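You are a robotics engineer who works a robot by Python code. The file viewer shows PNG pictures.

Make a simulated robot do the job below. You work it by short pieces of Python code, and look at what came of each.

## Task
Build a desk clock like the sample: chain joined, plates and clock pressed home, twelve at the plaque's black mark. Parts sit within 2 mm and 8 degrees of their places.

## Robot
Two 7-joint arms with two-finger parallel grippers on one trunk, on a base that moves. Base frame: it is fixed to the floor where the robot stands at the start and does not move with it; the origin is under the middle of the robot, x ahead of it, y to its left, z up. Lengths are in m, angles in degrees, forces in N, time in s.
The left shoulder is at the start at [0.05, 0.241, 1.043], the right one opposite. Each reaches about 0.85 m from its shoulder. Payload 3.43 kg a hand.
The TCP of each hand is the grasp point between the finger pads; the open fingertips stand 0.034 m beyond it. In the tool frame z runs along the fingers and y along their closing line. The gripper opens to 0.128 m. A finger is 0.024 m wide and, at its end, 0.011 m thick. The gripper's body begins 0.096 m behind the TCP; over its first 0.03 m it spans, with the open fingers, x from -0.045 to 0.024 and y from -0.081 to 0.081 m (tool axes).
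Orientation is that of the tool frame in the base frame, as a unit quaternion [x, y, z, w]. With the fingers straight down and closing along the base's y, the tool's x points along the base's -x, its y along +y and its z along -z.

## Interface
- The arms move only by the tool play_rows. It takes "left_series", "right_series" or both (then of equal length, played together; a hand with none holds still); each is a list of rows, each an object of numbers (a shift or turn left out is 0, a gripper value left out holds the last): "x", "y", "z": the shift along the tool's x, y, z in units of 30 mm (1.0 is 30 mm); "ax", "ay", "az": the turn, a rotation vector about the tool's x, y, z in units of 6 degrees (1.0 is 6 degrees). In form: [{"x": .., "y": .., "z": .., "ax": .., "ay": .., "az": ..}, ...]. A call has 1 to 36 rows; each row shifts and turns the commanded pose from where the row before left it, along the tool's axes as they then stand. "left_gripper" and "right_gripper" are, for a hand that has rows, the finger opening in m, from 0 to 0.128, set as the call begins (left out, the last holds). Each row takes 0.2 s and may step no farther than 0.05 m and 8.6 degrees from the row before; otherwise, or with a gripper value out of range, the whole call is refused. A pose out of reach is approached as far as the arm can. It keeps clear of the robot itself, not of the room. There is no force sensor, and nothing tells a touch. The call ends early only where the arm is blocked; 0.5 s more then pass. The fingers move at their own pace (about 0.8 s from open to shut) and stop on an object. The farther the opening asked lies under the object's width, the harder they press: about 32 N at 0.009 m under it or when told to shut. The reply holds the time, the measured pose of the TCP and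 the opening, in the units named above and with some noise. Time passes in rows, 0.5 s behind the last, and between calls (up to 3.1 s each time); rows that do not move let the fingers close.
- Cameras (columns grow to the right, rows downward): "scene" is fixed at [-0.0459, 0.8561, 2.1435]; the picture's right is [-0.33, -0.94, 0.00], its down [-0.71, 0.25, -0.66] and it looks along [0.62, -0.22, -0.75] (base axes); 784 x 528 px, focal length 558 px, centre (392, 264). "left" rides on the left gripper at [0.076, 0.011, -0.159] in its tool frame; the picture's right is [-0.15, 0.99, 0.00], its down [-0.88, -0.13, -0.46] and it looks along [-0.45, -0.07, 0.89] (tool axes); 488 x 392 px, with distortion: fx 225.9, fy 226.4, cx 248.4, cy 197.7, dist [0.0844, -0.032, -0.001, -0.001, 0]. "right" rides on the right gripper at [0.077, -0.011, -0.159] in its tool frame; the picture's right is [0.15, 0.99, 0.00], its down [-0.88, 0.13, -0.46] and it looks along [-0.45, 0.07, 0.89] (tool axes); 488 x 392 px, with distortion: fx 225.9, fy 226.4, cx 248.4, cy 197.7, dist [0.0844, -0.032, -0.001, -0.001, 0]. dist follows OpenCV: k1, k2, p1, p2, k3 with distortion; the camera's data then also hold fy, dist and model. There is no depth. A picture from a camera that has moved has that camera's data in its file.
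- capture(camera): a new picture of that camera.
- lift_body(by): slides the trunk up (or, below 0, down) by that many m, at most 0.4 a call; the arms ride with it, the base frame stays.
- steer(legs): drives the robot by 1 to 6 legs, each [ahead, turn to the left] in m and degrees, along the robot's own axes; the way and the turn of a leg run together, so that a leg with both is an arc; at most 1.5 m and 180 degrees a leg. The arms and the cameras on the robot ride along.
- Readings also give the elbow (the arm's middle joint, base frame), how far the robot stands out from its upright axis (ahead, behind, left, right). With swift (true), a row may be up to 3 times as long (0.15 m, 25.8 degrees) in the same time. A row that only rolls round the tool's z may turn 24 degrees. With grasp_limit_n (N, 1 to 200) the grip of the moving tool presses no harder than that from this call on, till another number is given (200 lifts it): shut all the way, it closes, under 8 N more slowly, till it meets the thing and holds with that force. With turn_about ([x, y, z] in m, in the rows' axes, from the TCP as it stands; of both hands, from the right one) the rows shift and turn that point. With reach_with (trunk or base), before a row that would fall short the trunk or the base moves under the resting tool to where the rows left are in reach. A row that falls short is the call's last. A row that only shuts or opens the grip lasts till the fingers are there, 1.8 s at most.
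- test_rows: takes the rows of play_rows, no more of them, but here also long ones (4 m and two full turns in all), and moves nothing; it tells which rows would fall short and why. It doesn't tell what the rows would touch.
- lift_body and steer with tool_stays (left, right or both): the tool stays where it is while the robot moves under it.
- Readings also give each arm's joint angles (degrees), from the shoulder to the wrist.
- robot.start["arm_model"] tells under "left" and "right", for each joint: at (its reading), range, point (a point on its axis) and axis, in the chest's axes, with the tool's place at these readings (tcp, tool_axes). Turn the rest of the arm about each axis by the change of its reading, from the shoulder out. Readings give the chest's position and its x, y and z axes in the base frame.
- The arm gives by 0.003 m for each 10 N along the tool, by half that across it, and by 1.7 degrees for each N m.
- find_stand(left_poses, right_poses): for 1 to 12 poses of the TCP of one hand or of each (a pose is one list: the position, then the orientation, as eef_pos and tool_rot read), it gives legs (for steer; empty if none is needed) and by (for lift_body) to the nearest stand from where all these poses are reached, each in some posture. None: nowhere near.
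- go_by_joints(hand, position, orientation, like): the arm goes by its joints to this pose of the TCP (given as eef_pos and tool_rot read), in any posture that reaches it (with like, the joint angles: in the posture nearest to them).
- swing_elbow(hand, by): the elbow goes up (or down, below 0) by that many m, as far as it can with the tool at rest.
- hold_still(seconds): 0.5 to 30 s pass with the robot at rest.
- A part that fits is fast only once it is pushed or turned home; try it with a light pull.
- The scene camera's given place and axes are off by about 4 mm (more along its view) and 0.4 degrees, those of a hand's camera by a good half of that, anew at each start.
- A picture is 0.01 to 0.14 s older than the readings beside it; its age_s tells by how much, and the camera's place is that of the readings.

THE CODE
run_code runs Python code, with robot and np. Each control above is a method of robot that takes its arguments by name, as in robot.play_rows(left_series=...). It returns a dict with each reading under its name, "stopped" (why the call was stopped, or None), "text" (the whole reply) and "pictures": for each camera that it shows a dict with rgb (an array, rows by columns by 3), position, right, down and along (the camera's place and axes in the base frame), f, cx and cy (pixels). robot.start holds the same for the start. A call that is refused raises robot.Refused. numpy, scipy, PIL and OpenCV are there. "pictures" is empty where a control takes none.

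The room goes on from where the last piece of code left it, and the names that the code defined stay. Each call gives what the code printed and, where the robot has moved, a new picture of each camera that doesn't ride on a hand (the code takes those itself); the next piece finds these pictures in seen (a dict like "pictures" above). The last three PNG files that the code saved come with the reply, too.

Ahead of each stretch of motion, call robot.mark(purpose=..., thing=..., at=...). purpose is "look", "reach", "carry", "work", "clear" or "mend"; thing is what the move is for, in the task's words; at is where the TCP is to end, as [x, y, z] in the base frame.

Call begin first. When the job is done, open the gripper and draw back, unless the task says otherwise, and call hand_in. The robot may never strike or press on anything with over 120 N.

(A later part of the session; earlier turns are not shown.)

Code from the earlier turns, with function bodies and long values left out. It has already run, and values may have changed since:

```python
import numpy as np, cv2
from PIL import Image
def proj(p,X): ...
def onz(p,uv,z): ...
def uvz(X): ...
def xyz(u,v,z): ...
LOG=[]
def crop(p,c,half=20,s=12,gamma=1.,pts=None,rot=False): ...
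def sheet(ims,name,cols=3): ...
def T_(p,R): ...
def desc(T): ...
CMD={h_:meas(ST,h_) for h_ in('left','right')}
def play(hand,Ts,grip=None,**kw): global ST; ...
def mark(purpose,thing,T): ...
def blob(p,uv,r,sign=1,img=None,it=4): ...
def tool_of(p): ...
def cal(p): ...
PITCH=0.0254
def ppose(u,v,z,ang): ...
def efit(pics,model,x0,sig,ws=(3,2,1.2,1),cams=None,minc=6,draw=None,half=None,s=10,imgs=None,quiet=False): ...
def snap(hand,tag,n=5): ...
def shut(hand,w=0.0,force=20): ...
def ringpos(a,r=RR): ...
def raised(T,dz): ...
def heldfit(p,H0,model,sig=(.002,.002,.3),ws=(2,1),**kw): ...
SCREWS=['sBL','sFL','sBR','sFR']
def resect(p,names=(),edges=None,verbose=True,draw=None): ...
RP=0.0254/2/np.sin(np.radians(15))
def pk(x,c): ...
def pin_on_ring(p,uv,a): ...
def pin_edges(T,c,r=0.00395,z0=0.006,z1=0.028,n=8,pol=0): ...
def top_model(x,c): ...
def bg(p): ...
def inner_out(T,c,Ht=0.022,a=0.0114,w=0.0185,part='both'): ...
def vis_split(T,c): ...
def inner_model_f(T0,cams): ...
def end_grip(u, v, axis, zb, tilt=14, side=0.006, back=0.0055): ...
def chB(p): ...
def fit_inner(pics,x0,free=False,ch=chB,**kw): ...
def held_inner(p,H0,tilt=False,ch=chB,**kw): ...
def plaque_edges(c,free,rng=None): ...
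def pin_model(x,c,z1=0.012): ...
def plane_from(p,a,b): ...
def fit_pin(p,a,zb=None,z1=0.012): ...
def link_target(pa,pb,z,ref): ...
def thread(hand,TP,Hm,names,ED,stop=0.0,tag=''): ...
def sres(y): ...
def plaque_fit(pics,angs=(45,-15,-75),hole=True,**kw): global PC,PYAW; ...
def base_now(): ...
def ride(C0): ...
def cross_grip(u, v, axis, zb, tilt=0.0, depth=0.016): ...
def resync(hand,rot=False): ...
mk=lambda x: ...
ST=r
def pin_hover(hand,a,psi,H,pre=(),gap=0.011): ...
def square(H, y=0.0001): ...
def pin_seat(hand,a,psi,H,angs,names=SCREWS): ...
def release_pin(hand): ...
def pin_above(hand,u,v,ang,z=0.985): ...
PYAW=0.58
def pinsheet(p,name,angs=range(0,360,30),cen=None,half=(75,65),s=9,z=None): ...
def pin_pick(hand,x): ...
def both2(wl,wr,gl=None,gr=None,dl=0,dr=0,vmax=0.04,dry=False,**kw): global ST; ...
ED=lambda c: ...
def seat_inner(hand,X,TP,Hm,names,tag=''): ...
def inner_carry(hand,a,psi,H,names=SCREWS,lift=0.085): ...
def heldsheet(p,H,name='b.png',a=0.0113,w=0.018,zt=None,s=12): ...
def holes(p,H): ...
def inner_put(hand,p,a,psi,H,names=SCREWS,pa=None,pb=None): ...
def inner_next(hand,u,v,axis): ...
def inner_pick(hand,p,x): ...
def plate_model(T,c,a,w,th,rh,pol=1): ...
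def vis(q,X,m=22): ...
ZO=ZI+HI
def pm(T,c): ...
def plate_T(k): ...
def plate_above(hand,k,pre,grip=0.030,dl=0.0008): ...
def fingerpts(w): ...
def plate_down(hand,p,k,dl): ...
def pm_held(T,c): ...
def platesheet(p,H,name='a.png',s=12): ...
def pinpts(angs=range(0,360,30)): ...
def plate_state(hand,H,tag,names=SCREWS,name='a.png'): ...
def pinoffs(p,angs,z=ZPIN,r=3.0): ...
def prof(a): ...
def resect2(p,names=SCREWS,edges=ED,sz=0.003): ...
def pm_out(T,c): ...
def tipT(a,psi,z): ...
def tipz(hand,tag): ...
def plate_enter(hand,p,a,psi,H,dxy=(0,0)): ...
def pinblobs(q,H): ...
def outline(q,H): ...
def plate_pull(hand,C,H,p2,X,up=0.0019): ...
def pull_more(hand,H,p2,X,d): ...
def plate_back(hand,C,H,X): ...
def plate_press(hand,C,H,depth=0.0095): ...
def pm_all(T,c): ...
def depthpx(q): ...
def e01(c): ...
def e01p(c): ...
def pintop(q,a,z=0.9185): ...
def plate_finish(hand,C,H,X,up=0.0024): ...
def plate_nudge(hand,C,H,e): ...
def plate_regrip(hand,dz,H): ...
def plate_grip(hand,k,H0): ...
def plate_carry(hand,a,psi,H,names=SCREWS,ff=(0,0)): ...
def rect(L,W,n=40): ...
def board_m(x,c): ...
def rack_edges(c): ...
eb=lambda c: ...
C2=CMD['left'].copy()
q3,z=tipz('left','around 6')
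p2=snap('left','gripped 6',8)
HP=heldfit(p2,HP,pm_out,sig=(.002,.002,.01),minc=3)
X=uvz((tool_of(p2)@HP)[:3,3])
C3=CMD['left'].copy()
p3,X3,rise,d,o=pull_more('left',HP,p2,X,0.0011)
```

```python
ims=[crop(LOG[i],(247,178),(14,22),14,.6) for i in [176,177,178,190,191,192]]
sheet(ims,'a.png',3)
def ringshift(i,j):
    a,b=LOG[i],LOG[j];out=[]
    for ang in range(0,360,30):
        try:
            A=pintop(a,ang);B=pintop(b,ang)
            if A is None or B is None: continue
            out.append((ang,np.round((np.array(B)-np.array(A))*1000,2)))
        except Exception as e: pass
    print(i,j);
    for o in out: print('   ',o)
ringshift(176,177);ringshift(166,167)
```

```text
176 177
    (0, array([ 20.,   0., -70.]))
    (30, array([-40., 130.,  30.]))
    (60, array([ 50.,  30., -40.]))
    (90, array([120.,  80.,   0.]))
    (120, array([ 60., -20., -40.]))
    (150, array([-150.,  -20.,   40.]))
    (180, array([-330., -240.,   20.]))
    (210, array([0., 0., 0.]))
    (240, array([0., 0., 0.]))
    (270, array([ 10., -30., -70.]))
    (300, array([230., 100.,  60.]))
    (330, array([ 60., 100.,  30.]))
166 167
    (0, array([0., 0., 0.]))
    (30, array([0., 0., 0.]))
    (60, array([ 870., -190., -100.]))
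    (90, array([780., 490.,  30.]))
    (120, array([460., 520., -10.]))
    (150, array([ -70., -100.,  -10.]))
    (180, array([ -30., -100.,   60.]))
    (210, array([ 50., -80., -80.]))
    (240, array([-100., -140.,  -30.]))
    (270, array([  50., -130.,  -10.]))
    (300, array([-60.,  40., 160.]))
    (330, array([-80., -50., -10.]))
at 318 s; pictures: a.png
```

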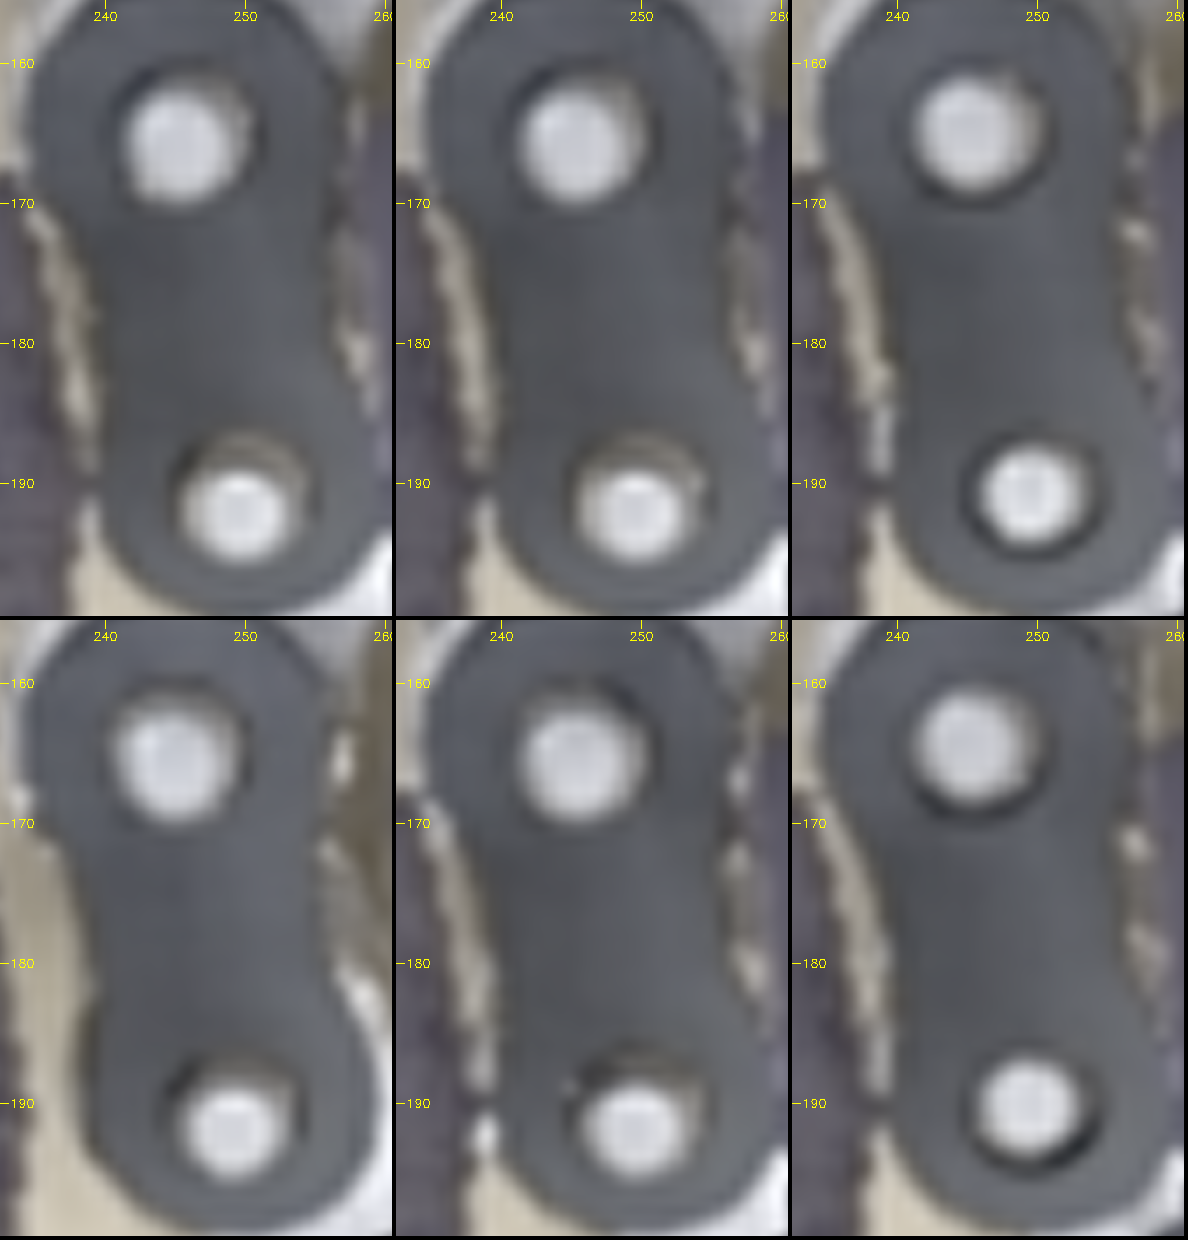

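```python
def pinmid(q,H,z=0.9188):
    pb=pinblobs(q,H);c=cal(q);P=np.array([uvz(onz(c,b,z)) for b in pb]);return P
P191=pinmid(LOG[191],HP);P192=pinmid(LOG[192],HP)
t191=uvz(tool_of(LOG[191])[:3,3]);t192=uvz(tool_of(LOG[192])[:3,3])
print(P191,P192,t191,t192)
TGT=P192.mean(0)[:2]-(P191.mean(0)-t191)[:2];print('target TCP',TGT)
for i in (175,176,178,181,187,186,179):
    P=pinmid(LOG[i],HP);print(i,np.round(P.mean(0)[:2],5),np.round(uvz(tool_of(LOG[i])[:3,3])[:2],5))
mark('mend','plate',raised(C3,0.010))
play('left',[raised(C3,d) for d in (0.012,0.03,0.05,0.055,0.055,0.04,0.022,0.013,0.010)])
ph,Xh=plate_state('left',HP,'hover 6 again');print(uvz(tool_of(ph)[:3,3]))
```

```text
[[0.8632 0.3151 0.9188]
 [0.857  0.2905 0.9188]] [[0.8626 0.3155 0.9188]
 [0.8562 0.291  0.9188]] [0.8601 0.3023 0.9491] [0.8595 0.3025 0.9527]
target TCP [0.8594 0.3027]
175 [0.8599 0.3035] [0.8598 0.3028]
176 [0.8597 0.3033] [0.8595 0.3026]
178 [0.8596 0.3036] [0.8596 0.3029]
181 [0.8593 0.3034] [0.859 0.303]
187 [0.8592 0.3035] [0.8591 0.3031]
186 [0.8592 0.3034] [0.8591 0.3033]
179 [0.8593 0.3031] [0.8596 0.3024]
left t 319.9 meas [   0.8604    0.3031    0.9591 -104.3293    0.0098    0.1617] | meas-cmd mm [1.  0.2 0.9] deg [ 0.03  0.45 -0.03] grip 0.0001 q [91.4, 27.3, -86.0, 124.8, 93.5, -93.1, -6.3] chest z 1.1696 stopped None
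   ["left joints allow a turn about the tool's z of: [160.0, -180.0]"]
resect [ 0.2 -1.   1.6  0.4  0.2  0.2] pts ['sBL', 'sFL', 'sBR'] [0.3 0.  0.2 0.1 0.4 0.2] edges 153 med 0.23
plate at [0.86   0.3031 0.9225] over seat 10.06 mm lag mm [ 0.43 -0.42  0.31]
[0.8599 0.3028 0.9592]
at 320 s; pictures: scene, a.png
```

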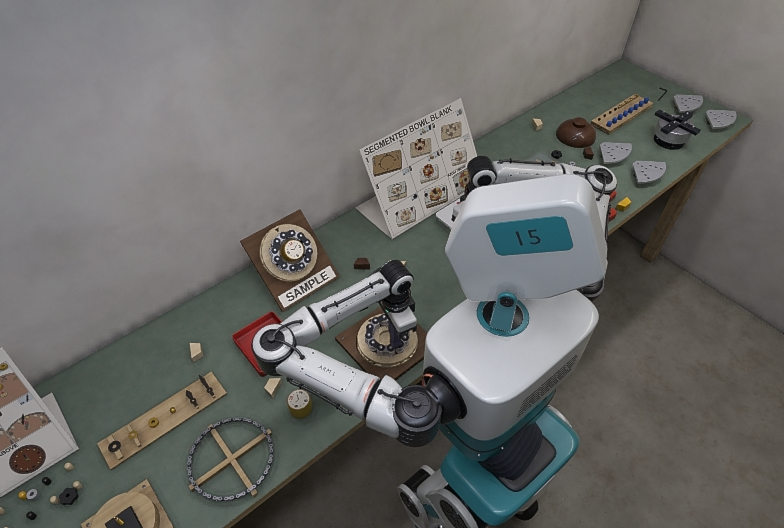

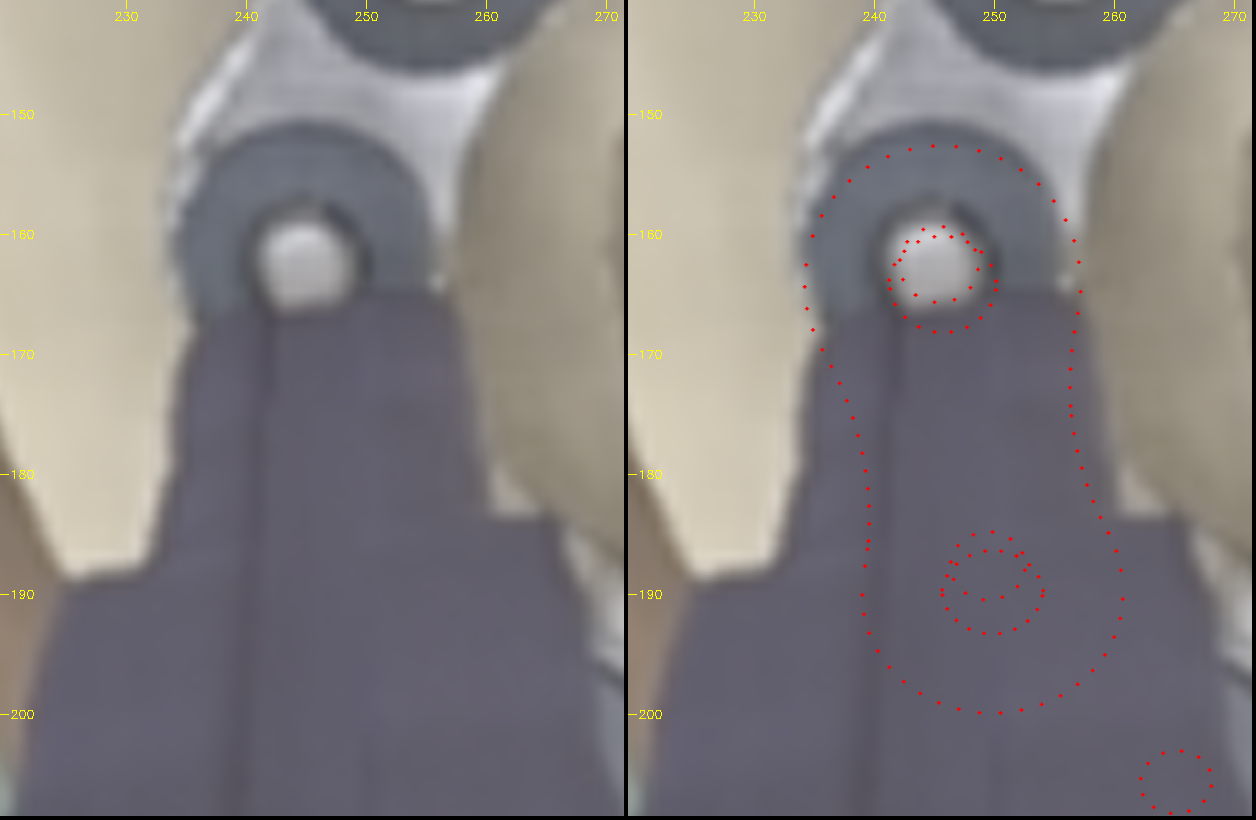

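```python
mark('mend','plate',CMD['left'])
play('left',[CMD['left']],grip=0.030)
q=snap('left','plate 6 slipped',10);resect(q,SCREWS,ED)
sheet([crop(q,(246,175),(26,34),12,.6),crop(q,(285,170),(75,80),5,.6)],'a.png',2)
Image.fromarray(np.clip(q['rgb'],0,255).astype(np.uint8)).resize((976,784)).save('b.png')
```

```text
left t 320.9 meas [   0.8593    0.3026    0.9576 -104.3293    0.0858    0.0759] | meas-cmd mm [-0.  -0.2 -0.6] deg [ 0.03  0.53 -0.12] grip 0.0302 q [91.3, 27.3, -86.1, 124.9, 93.5, -93.1, -6.3] chest z 1.1696 stopped None
   ["left joints allow a turn about the tool's z of: [160.0, -180.0]"]
resect [ 0.4 -0.5  0.4  0.2 -0.2 -0.1] pts ['sBL', 'sFL', 'sBR', 'sFR'] [0.3 0.1 0.1 0.2 0.2 0.3 0.4 0.4] edges 134 med 0.16
at 321 s; pictures: scene, a.png, b.png
```

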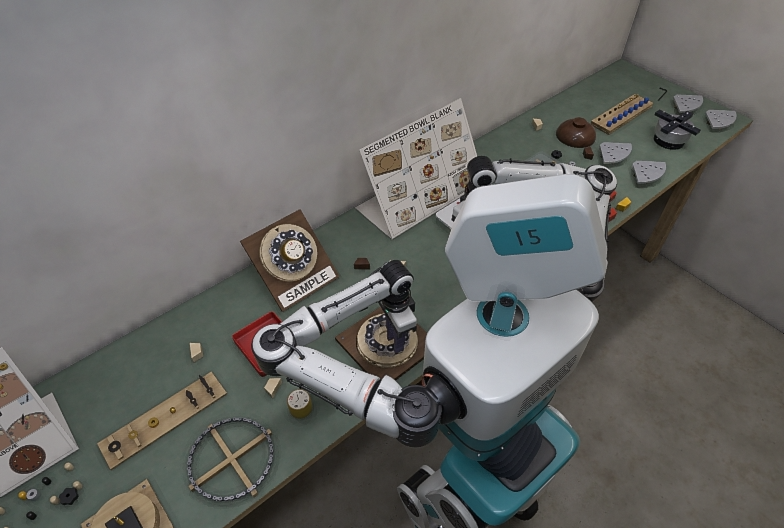

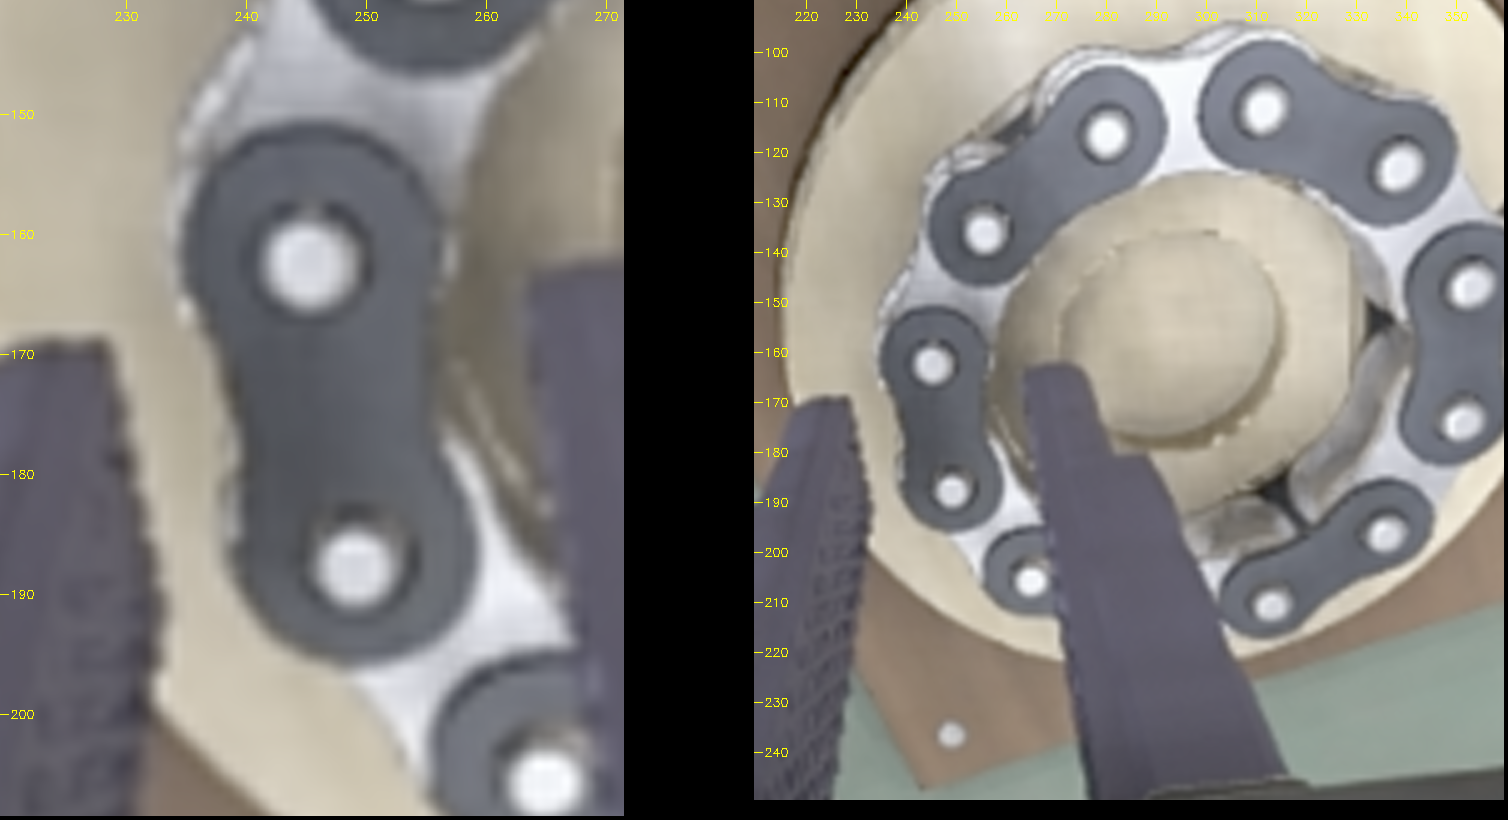

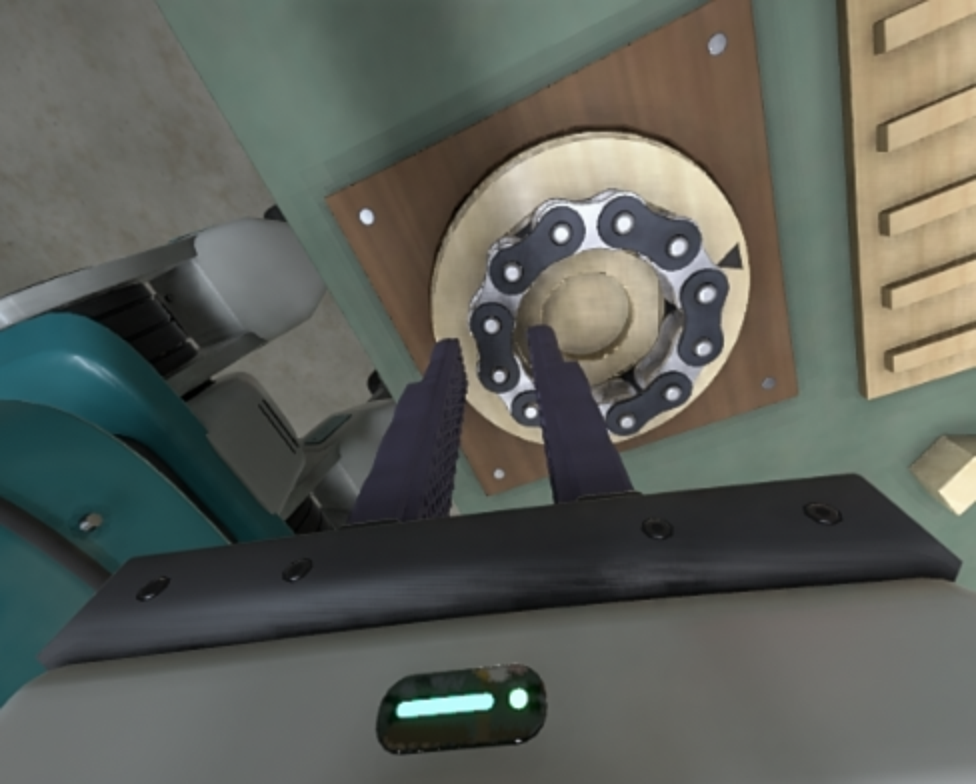

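```python
print(uvz(tool_of(q)[:3,3]))
for i in (188,190,191,192,193,194):
    qq=LOG[i]
    try: print(i,qq['tag'],[list(pintop(qq,a)[:2]) for a in (120,210,240,270,300,330,0,30,60)])
    except Exception as e: print(e)
pinsheet(q,'c.png',half=(80,70),s=8)
```

```text
[0.8598 0.3029 0.9588]
188 straddle 6 [[np.float64(-0.45), np.float64(-0.07)], [np.float64(0.0), np.float64(0.0)], [np.float64(-0.23), np.float64(0.4)], [np.float64(-0.33), np.float64(0.18)], [np.float64(-0.36), np.float64(0.37)], [np.float64(0.1), np.float64(-0.27)], [np.float64(-0.03), np.float64(-0.27)], [np.float64(-0.6), np.float64(-0.44)], [np.float64(-0.4), np.float64(-0.36)]]
190 around 6 [[np.float64(-0.25), np.float64(0.08)], [np.float64(0.42), np.float64(0.49)], [np.float64(0.0), np.float64(0.0)], [np.float64(-0.02), np.float64(0.45)], [np.float64(0.04), np.float64(0.44)], [np.float64(0.34), np.float64(-0.07)], [np.float64(0.06), np.float64(0.02)], [np.float64(-0.25), np.float64(-0.26)], [np.float64(-0.3), np.float64(-0.2)]]
191 gripped 6 [[np.float64(-0.02), np.float64(-0.07)], [np.float64(0.0), np.float64(0.0)], [np.float64(0.0), np.float64(0.0)], [np.float64(0.08), np.float64(0.2)], [np.float64(0.23), np.float64(0.58)], [np.float64(0.45), np.float64(-0.03)], [np.float64(0.27), np.float64(-0.05)], [np.float64(-0.3), np.float64(-0.48)], [np.float64(-0.09), np.float64(-0.34)]]
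192 plate pulled [[np.float64(-0.58), np.float64(-0.04)], [np.float64(0.0), np.float64(0.0)], [np.float64(0.0), np.float64(0.0)], [np.float64(-0.11), np.float64(0.17)], [np.float64(-0.27), np.float64(0.45)], [np.float64(0.06), np.float64(-0.11)], [np.float64(-0.27), np.float64(-0.22)], [np.float64(-0.52), np.float64(-0.27)], [np.float64(-0.42), np.float64(-0.23)]]
193 hover 6 again [[np.float64(-0.49), np.float64(0.1)], [np.float64(0.0), np.float64(0.0)], [np.float64(-0.33), np.float64(0.35)], [np.float64(-0.44), np.float64(0.21)], [np.float64(-0.4), np.float64(0.43)], [np.float64(0.05), np.float64(-0.13)], [np.float64(-0.11), np.float64(-0.21)], [np.float64(-0.53), np.float64(-0.24)], [np.float64(-0.47), np.float64(-0.27)]]
194 plate 6 slipped [[np.float64(-0.49), np.float64(0.15)], [np.float64(-0.16), np.float64(0.45)], [np.float64(0.0), np.float64(0.0)], [np.float64(-0.44), np.float64(0.37)], [np.float64(-0.19), np.float64(0.6)], [np.float64(0.04), np.float64(-0.14)], [np.float64(-0.1), np.float64(-0.13)], [np.float64(-0.28), np.float64(-0.13)], [np.float64(-0.42), np.float64(-0.19)]]
at 321 s; pictures: c.png
```

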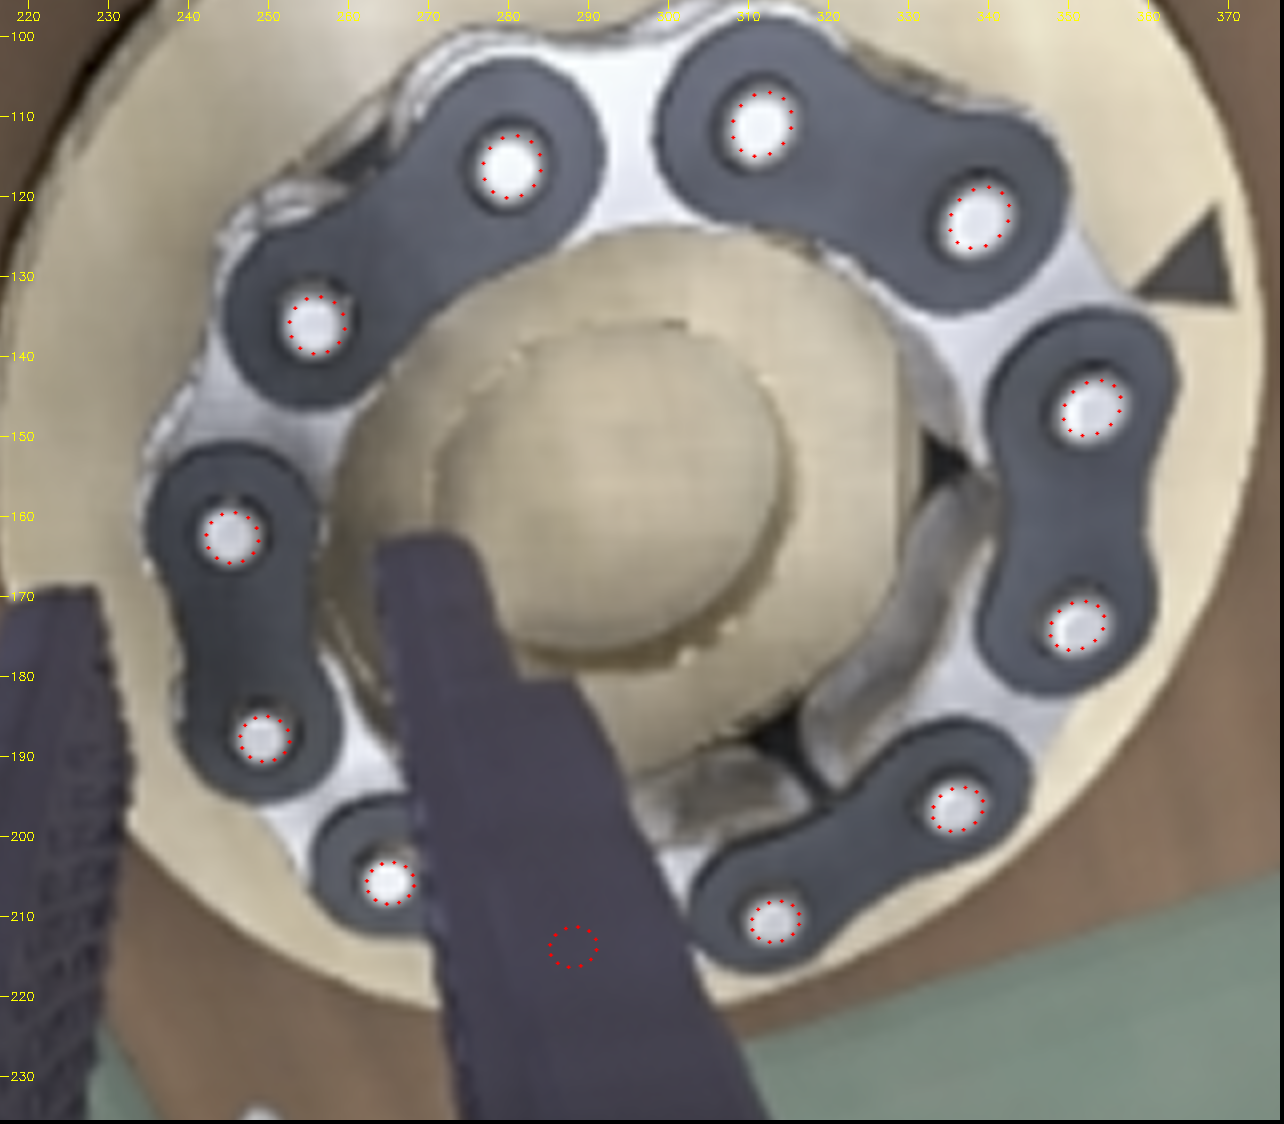

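```python
def plateheight(q,a,zpin=0.9188):
    c=cal(q)
    def m(x,c):
        T=ppose(x[0],x[1],ZO,x[2]);E=pm(T,c);loc=(E[:,:3]-T[:3,3])@T[:3,:3]
        r=np.minimum(np.hypot(loc[:,0]-PITCH/2,loc[:,1]),np.hypot(loc[:,0]+PITCH/2,loc[:,1]));return E[r>0.006]
    x=efit([q],m,[*ringpos(a),a+90+PYAW],[.001,.001,2],ws=(1.5,1),minc=3,quiet=True)
    P=[]
    for s in(-15,15):
        b=blob(q,proj(c,xyz(*ringpos(a+s,RP),zpin))[0],3.6,1)
        if b is None: return None
        P.append(uvz(onz(c,b,zpin))[:2])
    m_=np.mean(P,0);cam=uvz(c['position']);d=(m_-cam[:2])/(cam[2]-0.915);e=x[:2]-m_
    return np.round([e@d/(d@d)*1000,np.cross(d/np.linalg.norm(d),e)*1000,np.linalg.norm(d)],2)
import warnings;warnings.filterwarnings('ignore')
for i in (159,164,169,173,174,188,190,193,194):
    qq=LOG[i];print(i,qq['tag'])
    for a in (285,345,45,105,165,225):
        try: print('     ',a,plateheight(qq,a))
        except Exception as e: print('     ',a,'err')
```

```text
159 plate done
      285 [1.28 0.11 0.67]
      345 None
      45 [1.9  0.17 0.38]
      105 None
      165 None
      225 [1.1  0.14 0.59]
164 hover plate 105
      285 [1.14 0.16 0.65]
      345 [-3.03  2.2   0.73]
      45 None
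      105 [-5.01 -0.5   0.39]
      165 None
      225 [1.52 0.25 0.45]
169 plate done
      285 [1.19 0.14 0.68]
      345 None
      45 None
      105 [ 1.83 -0.1   0.4 ]
      165 None
      225 [1.35 0.24 0.48]
173 hover plate 165
      285 [0.86 0.29 0.66]
      345 [1.13 0.17 0.56]
      45 [1.55 0.11 0.34]
      105 [2.27 0.21 0.2 ]
      165 [ 1.79 -0.34  0.4 ]
      225 None
174 hover again
      285 [0.86 0.29 0.66]
      345 [1.13 0.17 0.56]
      45 [1.55 0.11 0.34]
      105 [2.26 0.21 0.2 ]
      165 [ 1.78 -0.34  0.4 ]
      225 None
188 straddle 6
      285 [0.67 0.21 0.66]
      345 [1.12 0.19 0.57]
      45 [1.7  0.17 0.35]
      105 [2.02 0.09 0.19]
      165 [ 1.4  -0.11  0.39]
      225 None
190 around 6
      285 [0.83 0.19 0.68]
      345 [1.19 0.2  0.58]
      45 [1.63 0.11 0.36]
      105 [1.82 0.16 0.19]
      165 [ 0.69 -0.14  0.4 ]
      225 None
193 hover 6 again
      285 [0.88 0.24 0.65]
      345 [1.18 0.16 0.56]
      45 [1.67 0.12 0.34]
      105 [1.92 0.11 0.18]
      165 None
      225 None
194 plate 6 slipped
      285 [0.84 0.18 0.65]
      345 [1.15 0.19 0.56]
      45 [1.55 0.1  0.34]
      105 [1.73 0.16 0.19]
      165 [1.88 0.11 0.38]
      225 None
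at 321 s; pictures: none, as the robot has not moved
```

```python
P=pinmid(LOG[194],T_([0,0,0.0465],np.diag([1.,-1,-1])));print(P.mean(0))
cur=uvz(tool_of(q)[:3,3]);tgt=np.r_[P.mean(0)[:2]-[0.0000,0.0005],0.9152+0.034];print(cur,tgt)
C4=CMD['left'].copy();C4[:3,3]+=xyz(*(tgt-cur))
mark('mend','plate',C4)
play('left',[raised(C4,0.004),C4],grip=0.026)
q3,z=tipz('left','around 6 deep')
shut('left',0,30)
p2=snap('left','gripped 6 deep',8);resect(p2,SCREWS,ED);depthpx(p2);print(ST['left_grip_width'],uvz(tool_of(p2)[:3,3]))
sheet([crop(q3,(246,175),(26,34),12,.6),crop(p2,(246,175),(26,34),12,.6)],'a.png',2)
```

```text
[0.8593 0.3034 0.9188]
[0.8598 0.3029 0.9588] [0.8593 0.3029 0.9492]
left t 321.9 meas [   0.8593    0.3029    0.9488 -104.5671    0.0095    0.1619] | meas-cmd mm [0.4 0.1 0.2] deg [-0.21  0.45 -0.03] grip 0.0262 q [90.3, 27.4, -87.0, 125.1, 91.9, -92.4, -6.3] chest z 1.1696 stopped None
   ["left joints allow a turn about the tool's z of: [160.0, -180.0]"]
around 6 deep tips at 915.38 mm, lag 0.1 mm [0.8595 0.3033]
left t 322.7 meas [   0.8593    0.3029    0.9487 -104.5671    0.0095    0.1619] | meas-cmd mm [0.4 0.1 0.1] deg [-0.21  0.45 -0.03] grip 0.0204 q [90.3, 27.4, -87.0, 125.1, 91.9, -92.4, -6.3] chest z 1.1696 stopped None
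   ["left joints allow a turn about the tool's z of: [160.0, -180.0]"]
resect [ 0.  -0.8  0.7  0.7  0.1  0.4] pts ['sBL', 'sFL', 'sBR', 'sFR'] [0.6 0.1 0.1 0.  0.2 0.4 0.3 0.3] edges 136 med 0.24
196 gripped 6 deep       tips 915.28 outline [ 0.09 -0.02] pin-hole px [-0.17  1.03 -0.11  1.28]
0.0204 [0.8596 0.3033 0.9493]
at 323 s; pictures: scene, a.png
```

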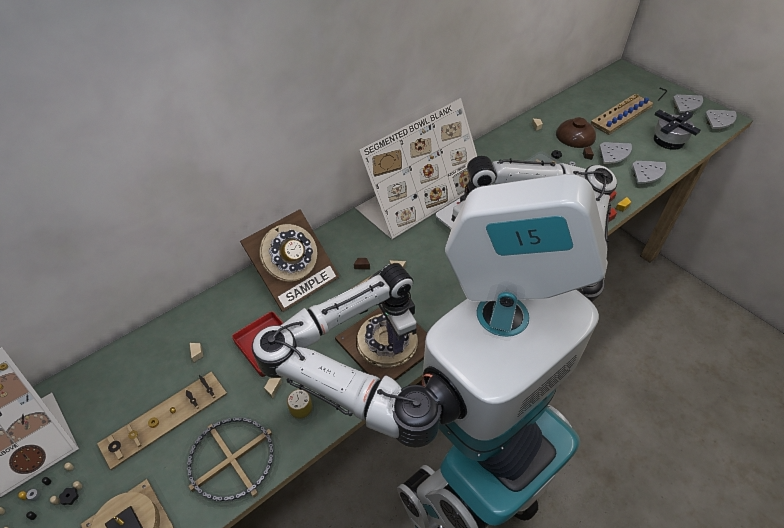

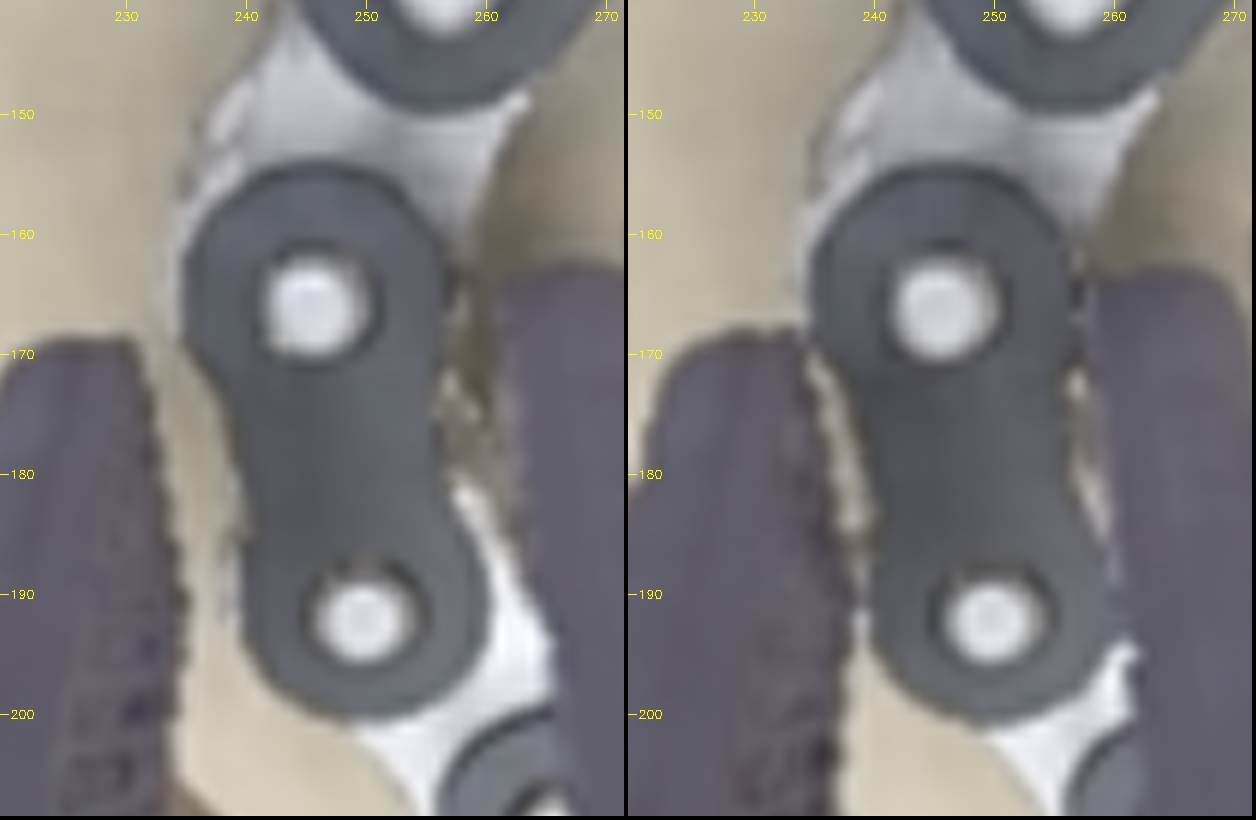

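```python
HP=T_([0,0,uvz(tool_of(p2)[:3,3])[2]-0.9139],np.diag([1.,-1,-1]));HP=heldfit(p2,HP,pm_out,sig=(.002,.002,.01),minc=3);print(HP[:3,3])
t196=uvz(tool_of(p2)[:3,3]);P196=pinmid(p2,HP).mean(0);print(t196,P196)
mark('mend','plate',raised(C4,0.007))
play('left',[raised(C4,d) for d in (0.002,0.0045,0.007,0.012,0.025,0.038,0.040,0.030,0.017,0.010,0.007)])
ph,Xh=plate_state('left',HP,'hover 6 again');print(uvz(tool_of(ph)[:3,3]));depthpx(ph)
```

```text
fit [-0.0002  0.0001 -0.0003] sd [0.0001 0.0001 0.01  ] n 27 med px 0.06
[-0.0002 -0.      0.0354]
[0.8596 0.3033 0.9493] [0.8595 0.3033 0.9188]
left t 325.4 meas [   0.8602    0.3026    0.9542 -104.5671    0.0095    0.1619] | meas-cmd mm [ 1.3 -0.3 -1.4] deg [-0.21  0.45 -0.03] grip 0.0204 q [92.3, 27.5, -87.6, 125.0, 93.6, -91.7, -6.4] chest z 1.1691 stopped None
   ["left joints allow a turn about the tool's z of: [160.0, -180.0]"]
resect [ 1.  -0.3  0.6  1.   0.2  0. ] pts ['sBL', 'sFL', 'sBR', 'sFR'] [ 0.4 -0.1 -0.2 -0.   0.3  0.5  0.2  0.3] edges 128 med 0.31
plate at [0.86   0.3031 0.9198] over seat 7.41 mm lag mm [ 1.08  0.09 -1.07]
[0.8601 0.3033 0.9552]
197 hover 6 again        tips 921.19 outline [-0.02 -0.08] pin-hole px [-0.41 -1.02  0.03 -0.2 ]
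at 325 s; pictures: scene, a.png
```

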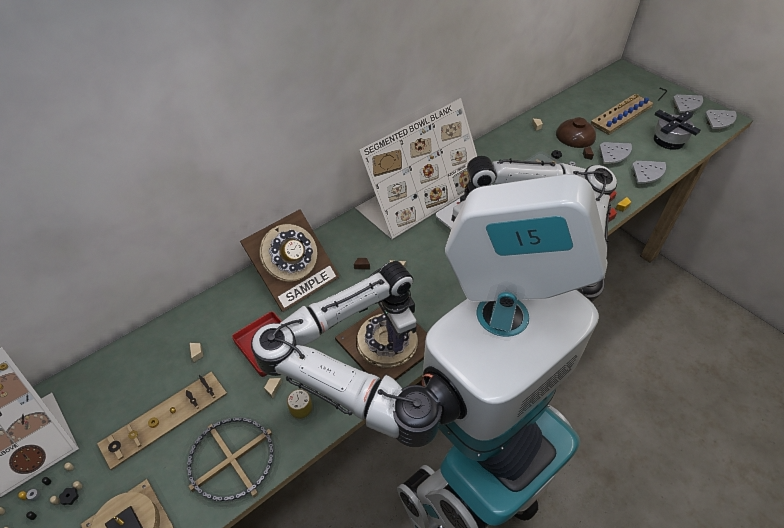

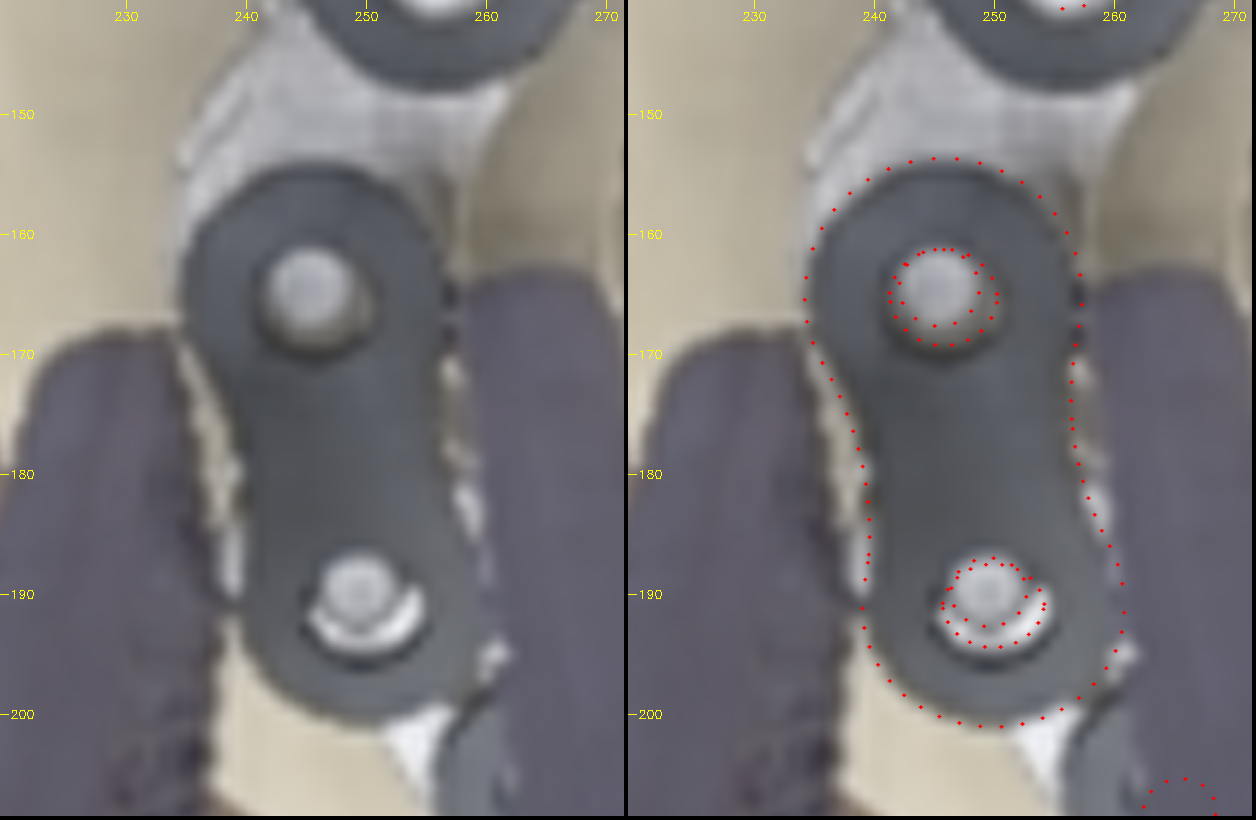

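```python
C5=C4.copy();C5[:3,3]+=xyz(-0.0006,0.0,0)
mark('mend','plate',raised(C5,0.001))
play('left',[raised(C5,d) for d in (0.0058,0.0042,0.0026,0.0010)])
p1,X=plate_state('left',HP,'plate 6 entered 4');depthpx(p1);print(uvz(tool_of(p1)[:3,3]))
```

```text
left t 326.6 meas [   0.8583    0.3028    0.9503 -104.5671    0.0095    0.1619] | meas-cmd mm [ 0.  -0.1  0.7] deg [-0.21  0.45 -0.03] grip 0.0204 q [91.7, 27.4, -88.1, 125.2, 92.7, -91.3, -6.2] chest z 1.169 stopped None
   ["left joints allow a turn about the tool's z of: [160.0, -180.0]"]
resect [ 0.6 -0.5  1.5  0.9  0.6 -0.1] pts ['sBL', 'sFL', 'sBR', 'sFR'] [ 0.4 -0.   0.   0.1  0.3  0.3  0.4  0.2] edges 140 med 0.26
plate at [0.859  0.3031 0.9147] over seat 2.30 mm lag mm [ 0.66  0.09 -0.19]
198 plate 6 entered 4    tips 916.08 outline [ 0.07 -0.03] pin-hole px [0.06 0.61 0.19 0.87]
[0.8591 0.3033 0.9501]
at 327 s; pictures: scene, a.png
```

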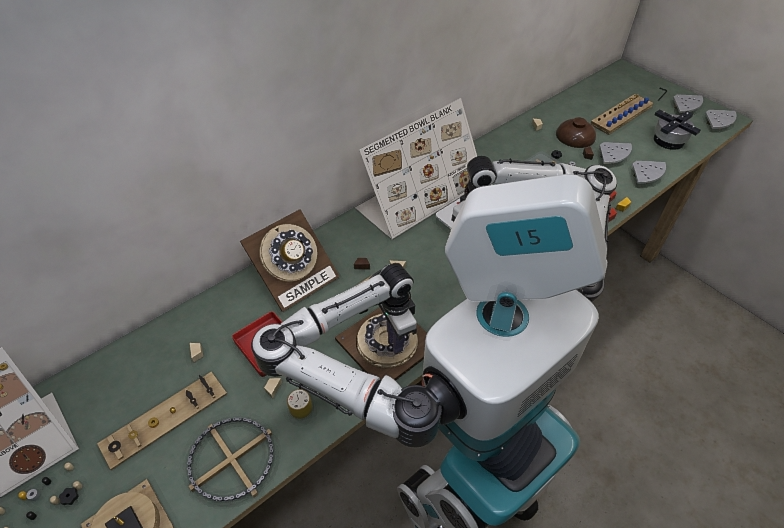

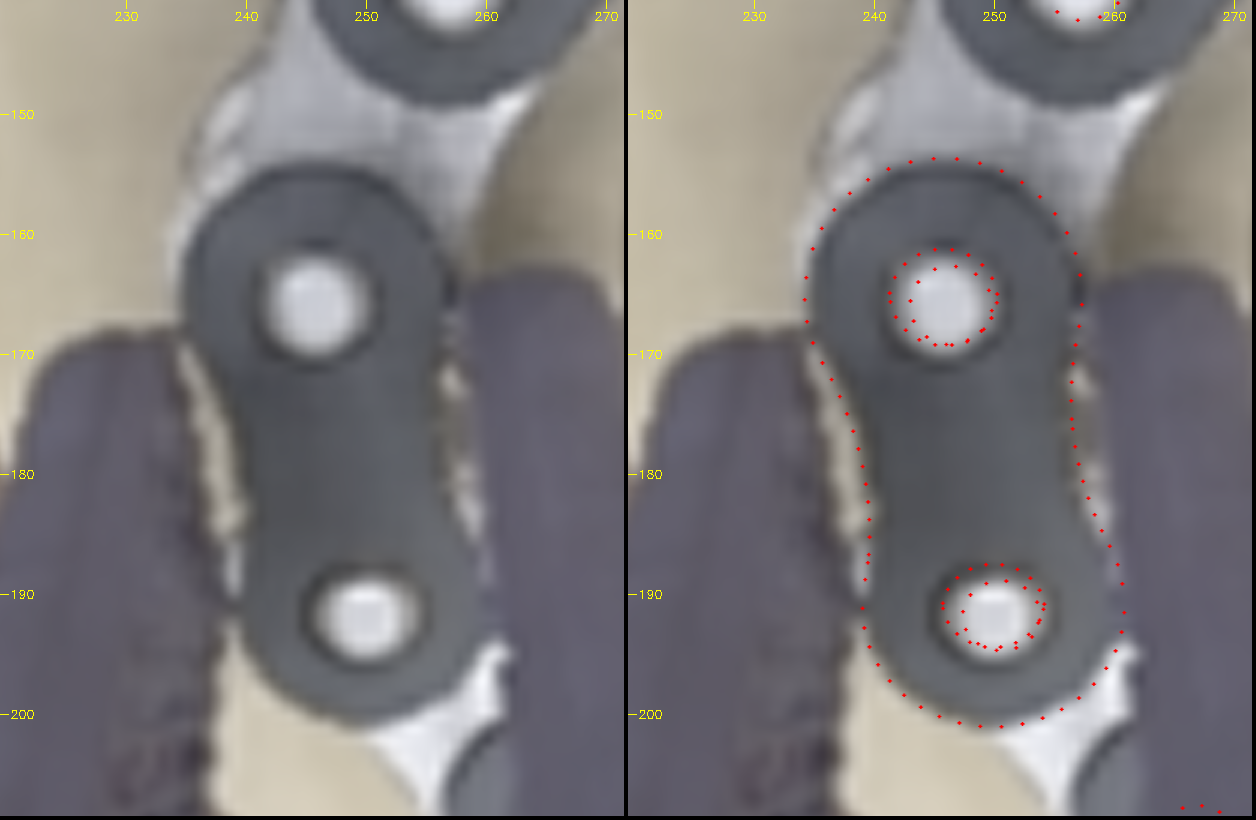

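```python
C6=raised(CMD['left'],0.0004);C6[:3,3]+=xyz(0.0003,-0.0001,0)
mark('mend','plate',C6)
play('left',[C6],grip=0.025);shut('left',0,30)
pa=snap('left','regripped 4',8);resect(pa,SCREWS,ED);depthpx(pa)
HP=T_([0,0,uvz(tool_of(pa)[:3,3])[2]-0.9139],np.diag([1.,-1,-1]));HP=heldfit(pa,HP,pm_out,sig=(.002,.002,.01),minc=3);print(HP[:3,3],uvz(tool_of(pa)[:3,3]))
mark('work','plate',raised(C6,-0.0015))
for d in (-0.0018,-0.0036,-0.0055,-0.0085):
    play('left',[raised(C6,d)])
    pp=snap('left','press %.1f'%(d*1000),8);resect(pp,SCREWS,ED,verbose=False);depthpx(pp)
sheet([crop(LOG[i],(247,178),(16,27),9,.6) for i in range(pa['id'],pp['id']+1)],'a.png',5)
```

```text
left t 327.4 meas [   0.858     0.3028    0.9502 -104.5671    0.0095    0.1619] | meas-cmd mm [-0.6  0.   0.2] deg [-0.21  0.45 -0.03] grip 0.0251 q [91.7, 27.4, -88.1, 125.2, 92.6, -91.3, -6.2] chest z 1.1691 stopped None
   ["left joints allow a turn about the tool's z of: [160.0, -180.0]"]
left t 328.0 meas [   0.8582    0.3027    0.9502 -104.5671    0.0095    0.1619] | meas-cmd mm [-0.4 -0.   0.2] deg [-0.21  0.45 -0.03] grip 0.0201 q [91.7, 27.4, -88.1, 125.2, 92.6, -91.3, -6.2] chest z 1.1691 stopped None
   ["left joints allow a turn about the tool's z of: [160.0, -180.0]"]
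resect [ 0.6 -0.3  1.5  1.2  0.5 -0.1] pts ['sBL', 'sFL', 'sBR', 'sFR'] [ 0.4 -0.  -0.   0.1  0.3  0.3  0.3  0.2] edges 142 med 0.24
199 regripped 4          tips 916.05 outline [ 0.3  -0.32] pin-hole px [-0.14  0.79 -0.05  1.09]
fit [-0.0002 -0.     -0.0002] sd [0.0001 0.0001 0.01  ] n 26 med px 0.10
[-0.0002  0.      0.0362] [0.8591 0.3033 0.9501]
left t 328.5 meas [   0.8583    0.3027    0.95   -104.5671    0.0095    0.1619] | meas-cmd mm [-0.3 -0.1  1.8] deg [-0.21  0.45 -0.03] grip 0.0201 q [91.6, 27.4, -88.1, 125.2, 92.5, -91.3, -6.2] chest z 1.1692 stopped None
   ["left joints allow a turn about the tool's z of: [160.0, -180.0]"]
200 press -1.8           tips 915.82 outline [ 0.3  -0.33] pin-hole px [-0.23  0.88 -0.09  1.2 ]
left t 328.8 meas [   0.8581    0.3023    0.949  -104.5671    0.0095    0.1619] | meas-cmd mm [-0.5 -0.5  2.6] deg [-0.21  0.45 -0.03] grip 0.0201 q [91.5, 27.4, -88.2, 125.2, 92.3, -91.2, -6.2] chest z 1.1692 stopped None
   ["left joints allow a turn about the tool's z of: [160.0, -180.0]"]
201 press -3.6           tips 914.80 outline [ 0.29 -0.29] pin-hole px [-0.39  1.35 -0.28  1.61]
left t 329.2 meas [   0.8581    0.3023    0.949  -104.5671    0.0095    0.1619] | meas-cmd mm [-0.5 -0.5  4.5] deg [-0.21  0.45 -0.03] grip 0.0201 q [91.5, 27.4, -88.3, 125.1, 92.3, -91.2, -6.2] chest z 1.1693 stopped None
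   ["left joints allow a turn about the tool's z of: [160.0, -180.0]"]
202 press -5.5           tips 914.78 outline [ 0.28 -0.29] pin-hole px [-0.39  1.34 -0.28  1.59]
left t 329.7 meas [   0.8581    0.3022    0.9489 -104.4908   -0.0664    0.2474] | meas-cmd mm [-0.5 -0.5  7.4] deg [-0.13  0.38  0.05] grip 0.0201 q [91.4, 27.4, -88.3, 125.1, 92.2, -91.2, -6.3] chest z 1.1694 stopped None
   ["left joints allow a turn about the tool's z of: [160.0, -180.0]"]
203 press -8.5           tips 914.11 outline [ 0.32 -0.27] pin-hole px [-0.37  1.36 -0.24  1.63]
at 330 s; pictures: scene, a.png
```

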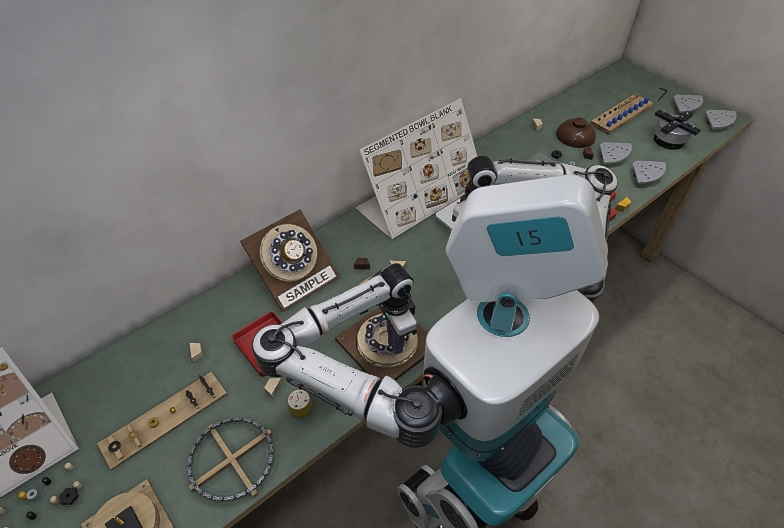

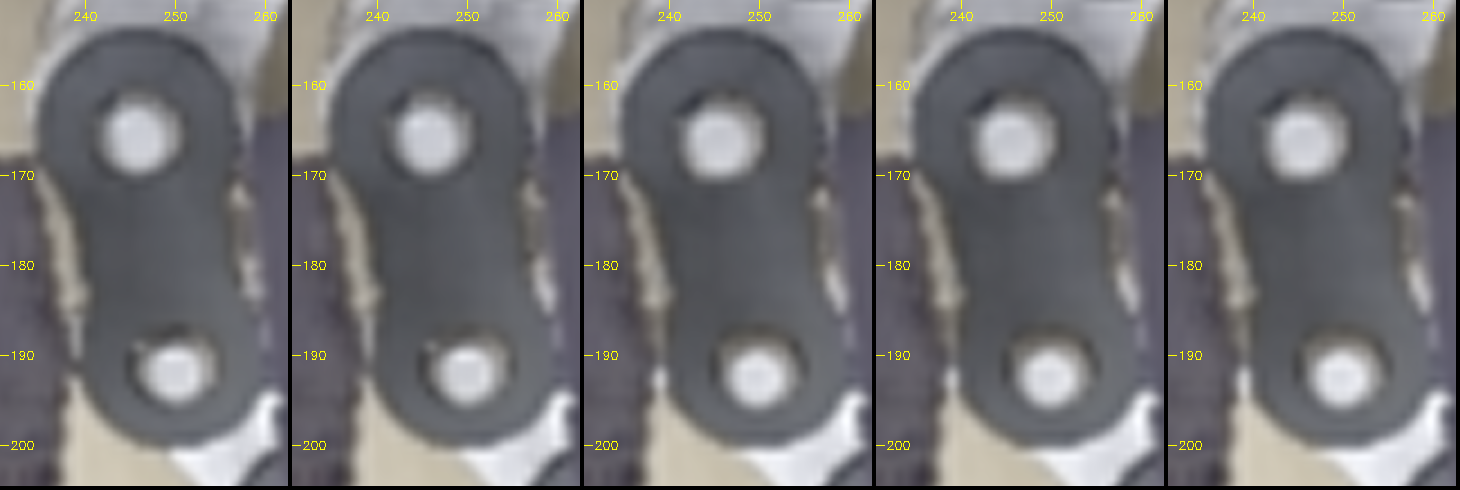

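```python
ref=LOG[202]
def relrise(q,ref):
    # rise from the screws' picture places, turn held at the robot's reading
    return (uvz(tool_of(q)[:3,3])-uvz(tool_of(ref)[:3,3]))*1000,(np.array(q['tcp'])-np.array(ref['tcp']))[2]*1000
def stage(hand,H,ref,T,tag,rows=None):
    play(hand,rows or [T]);q=snap(hand,tag,10);resect(q,SCREWS,ED,verbose=False)
    a,b=relrise(q,ref);d=pinblobs(q,H)-pinblobs(ref,H);o=outline(q,H)-outline(ref,H)
    print('>>',q['id'],tag,'moved (camera)',np.round(a,2),'rise (arm) %.2f'%b,'pins px',np.round(d.ravel(),2),'in grip',np.round(o,2));return q
mark('work','plate',raised(C6,0.0))
s0=stage('left',HP,ref,None,'unloaded',[raised(C6,d) for d in (-0.005,-0.0028,-0.0016,-0.001)])
s1=stage('left',HP,ref,raised(C6,-0.0002),'pull a')
```

```text
left t 330.9 meas [   0.8582    0.3023    0.9493 -104.4909   -0.0761    0.0857] | meas-cmd mm [-0.4 -0.5  0.3] deg [-0.13  0.37 -0.11] grip 0.0201 q [91.5, 27.4, -88.1, 125.1, 92.5, -91.3, -6.2] chest z 1.1689 stopped None
   ["left joints allow a turn about the tool's z of: [160.0, -180.0]"]
>> 204 unloaded moved (camera) [ 0.1  -0.02  0.14] rise (arm) 0.30 pins px [ 0.01 -0.01 -0.01 -0.  ] in grip [-0.01 -0.02]
left t 332.0 meas [   0.8588    0.3022    0.9501 -104.4909   -0.1617    0.0096] | meas-cmd mm [ 0.2 -0.6  0.3] deg [-0.13  0.28 -0.18] grip 0.0201 q [91.6, 27.4, -88.0, 125.1, 92.7, -91.5, -6.3] chest z 1.169 stopped None
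   ["left joints allow a turn about the tool's z of: [160.0, -180.0]"]
>> 205 pull a moved (camera) [ 0.57 -0.31  1.16] rise (arm) 1.10 pins px [-0.04 -0.08 -0.02  0.04] in grip [-0.02 -0.  ]
at 332 s; pictures: scene
```

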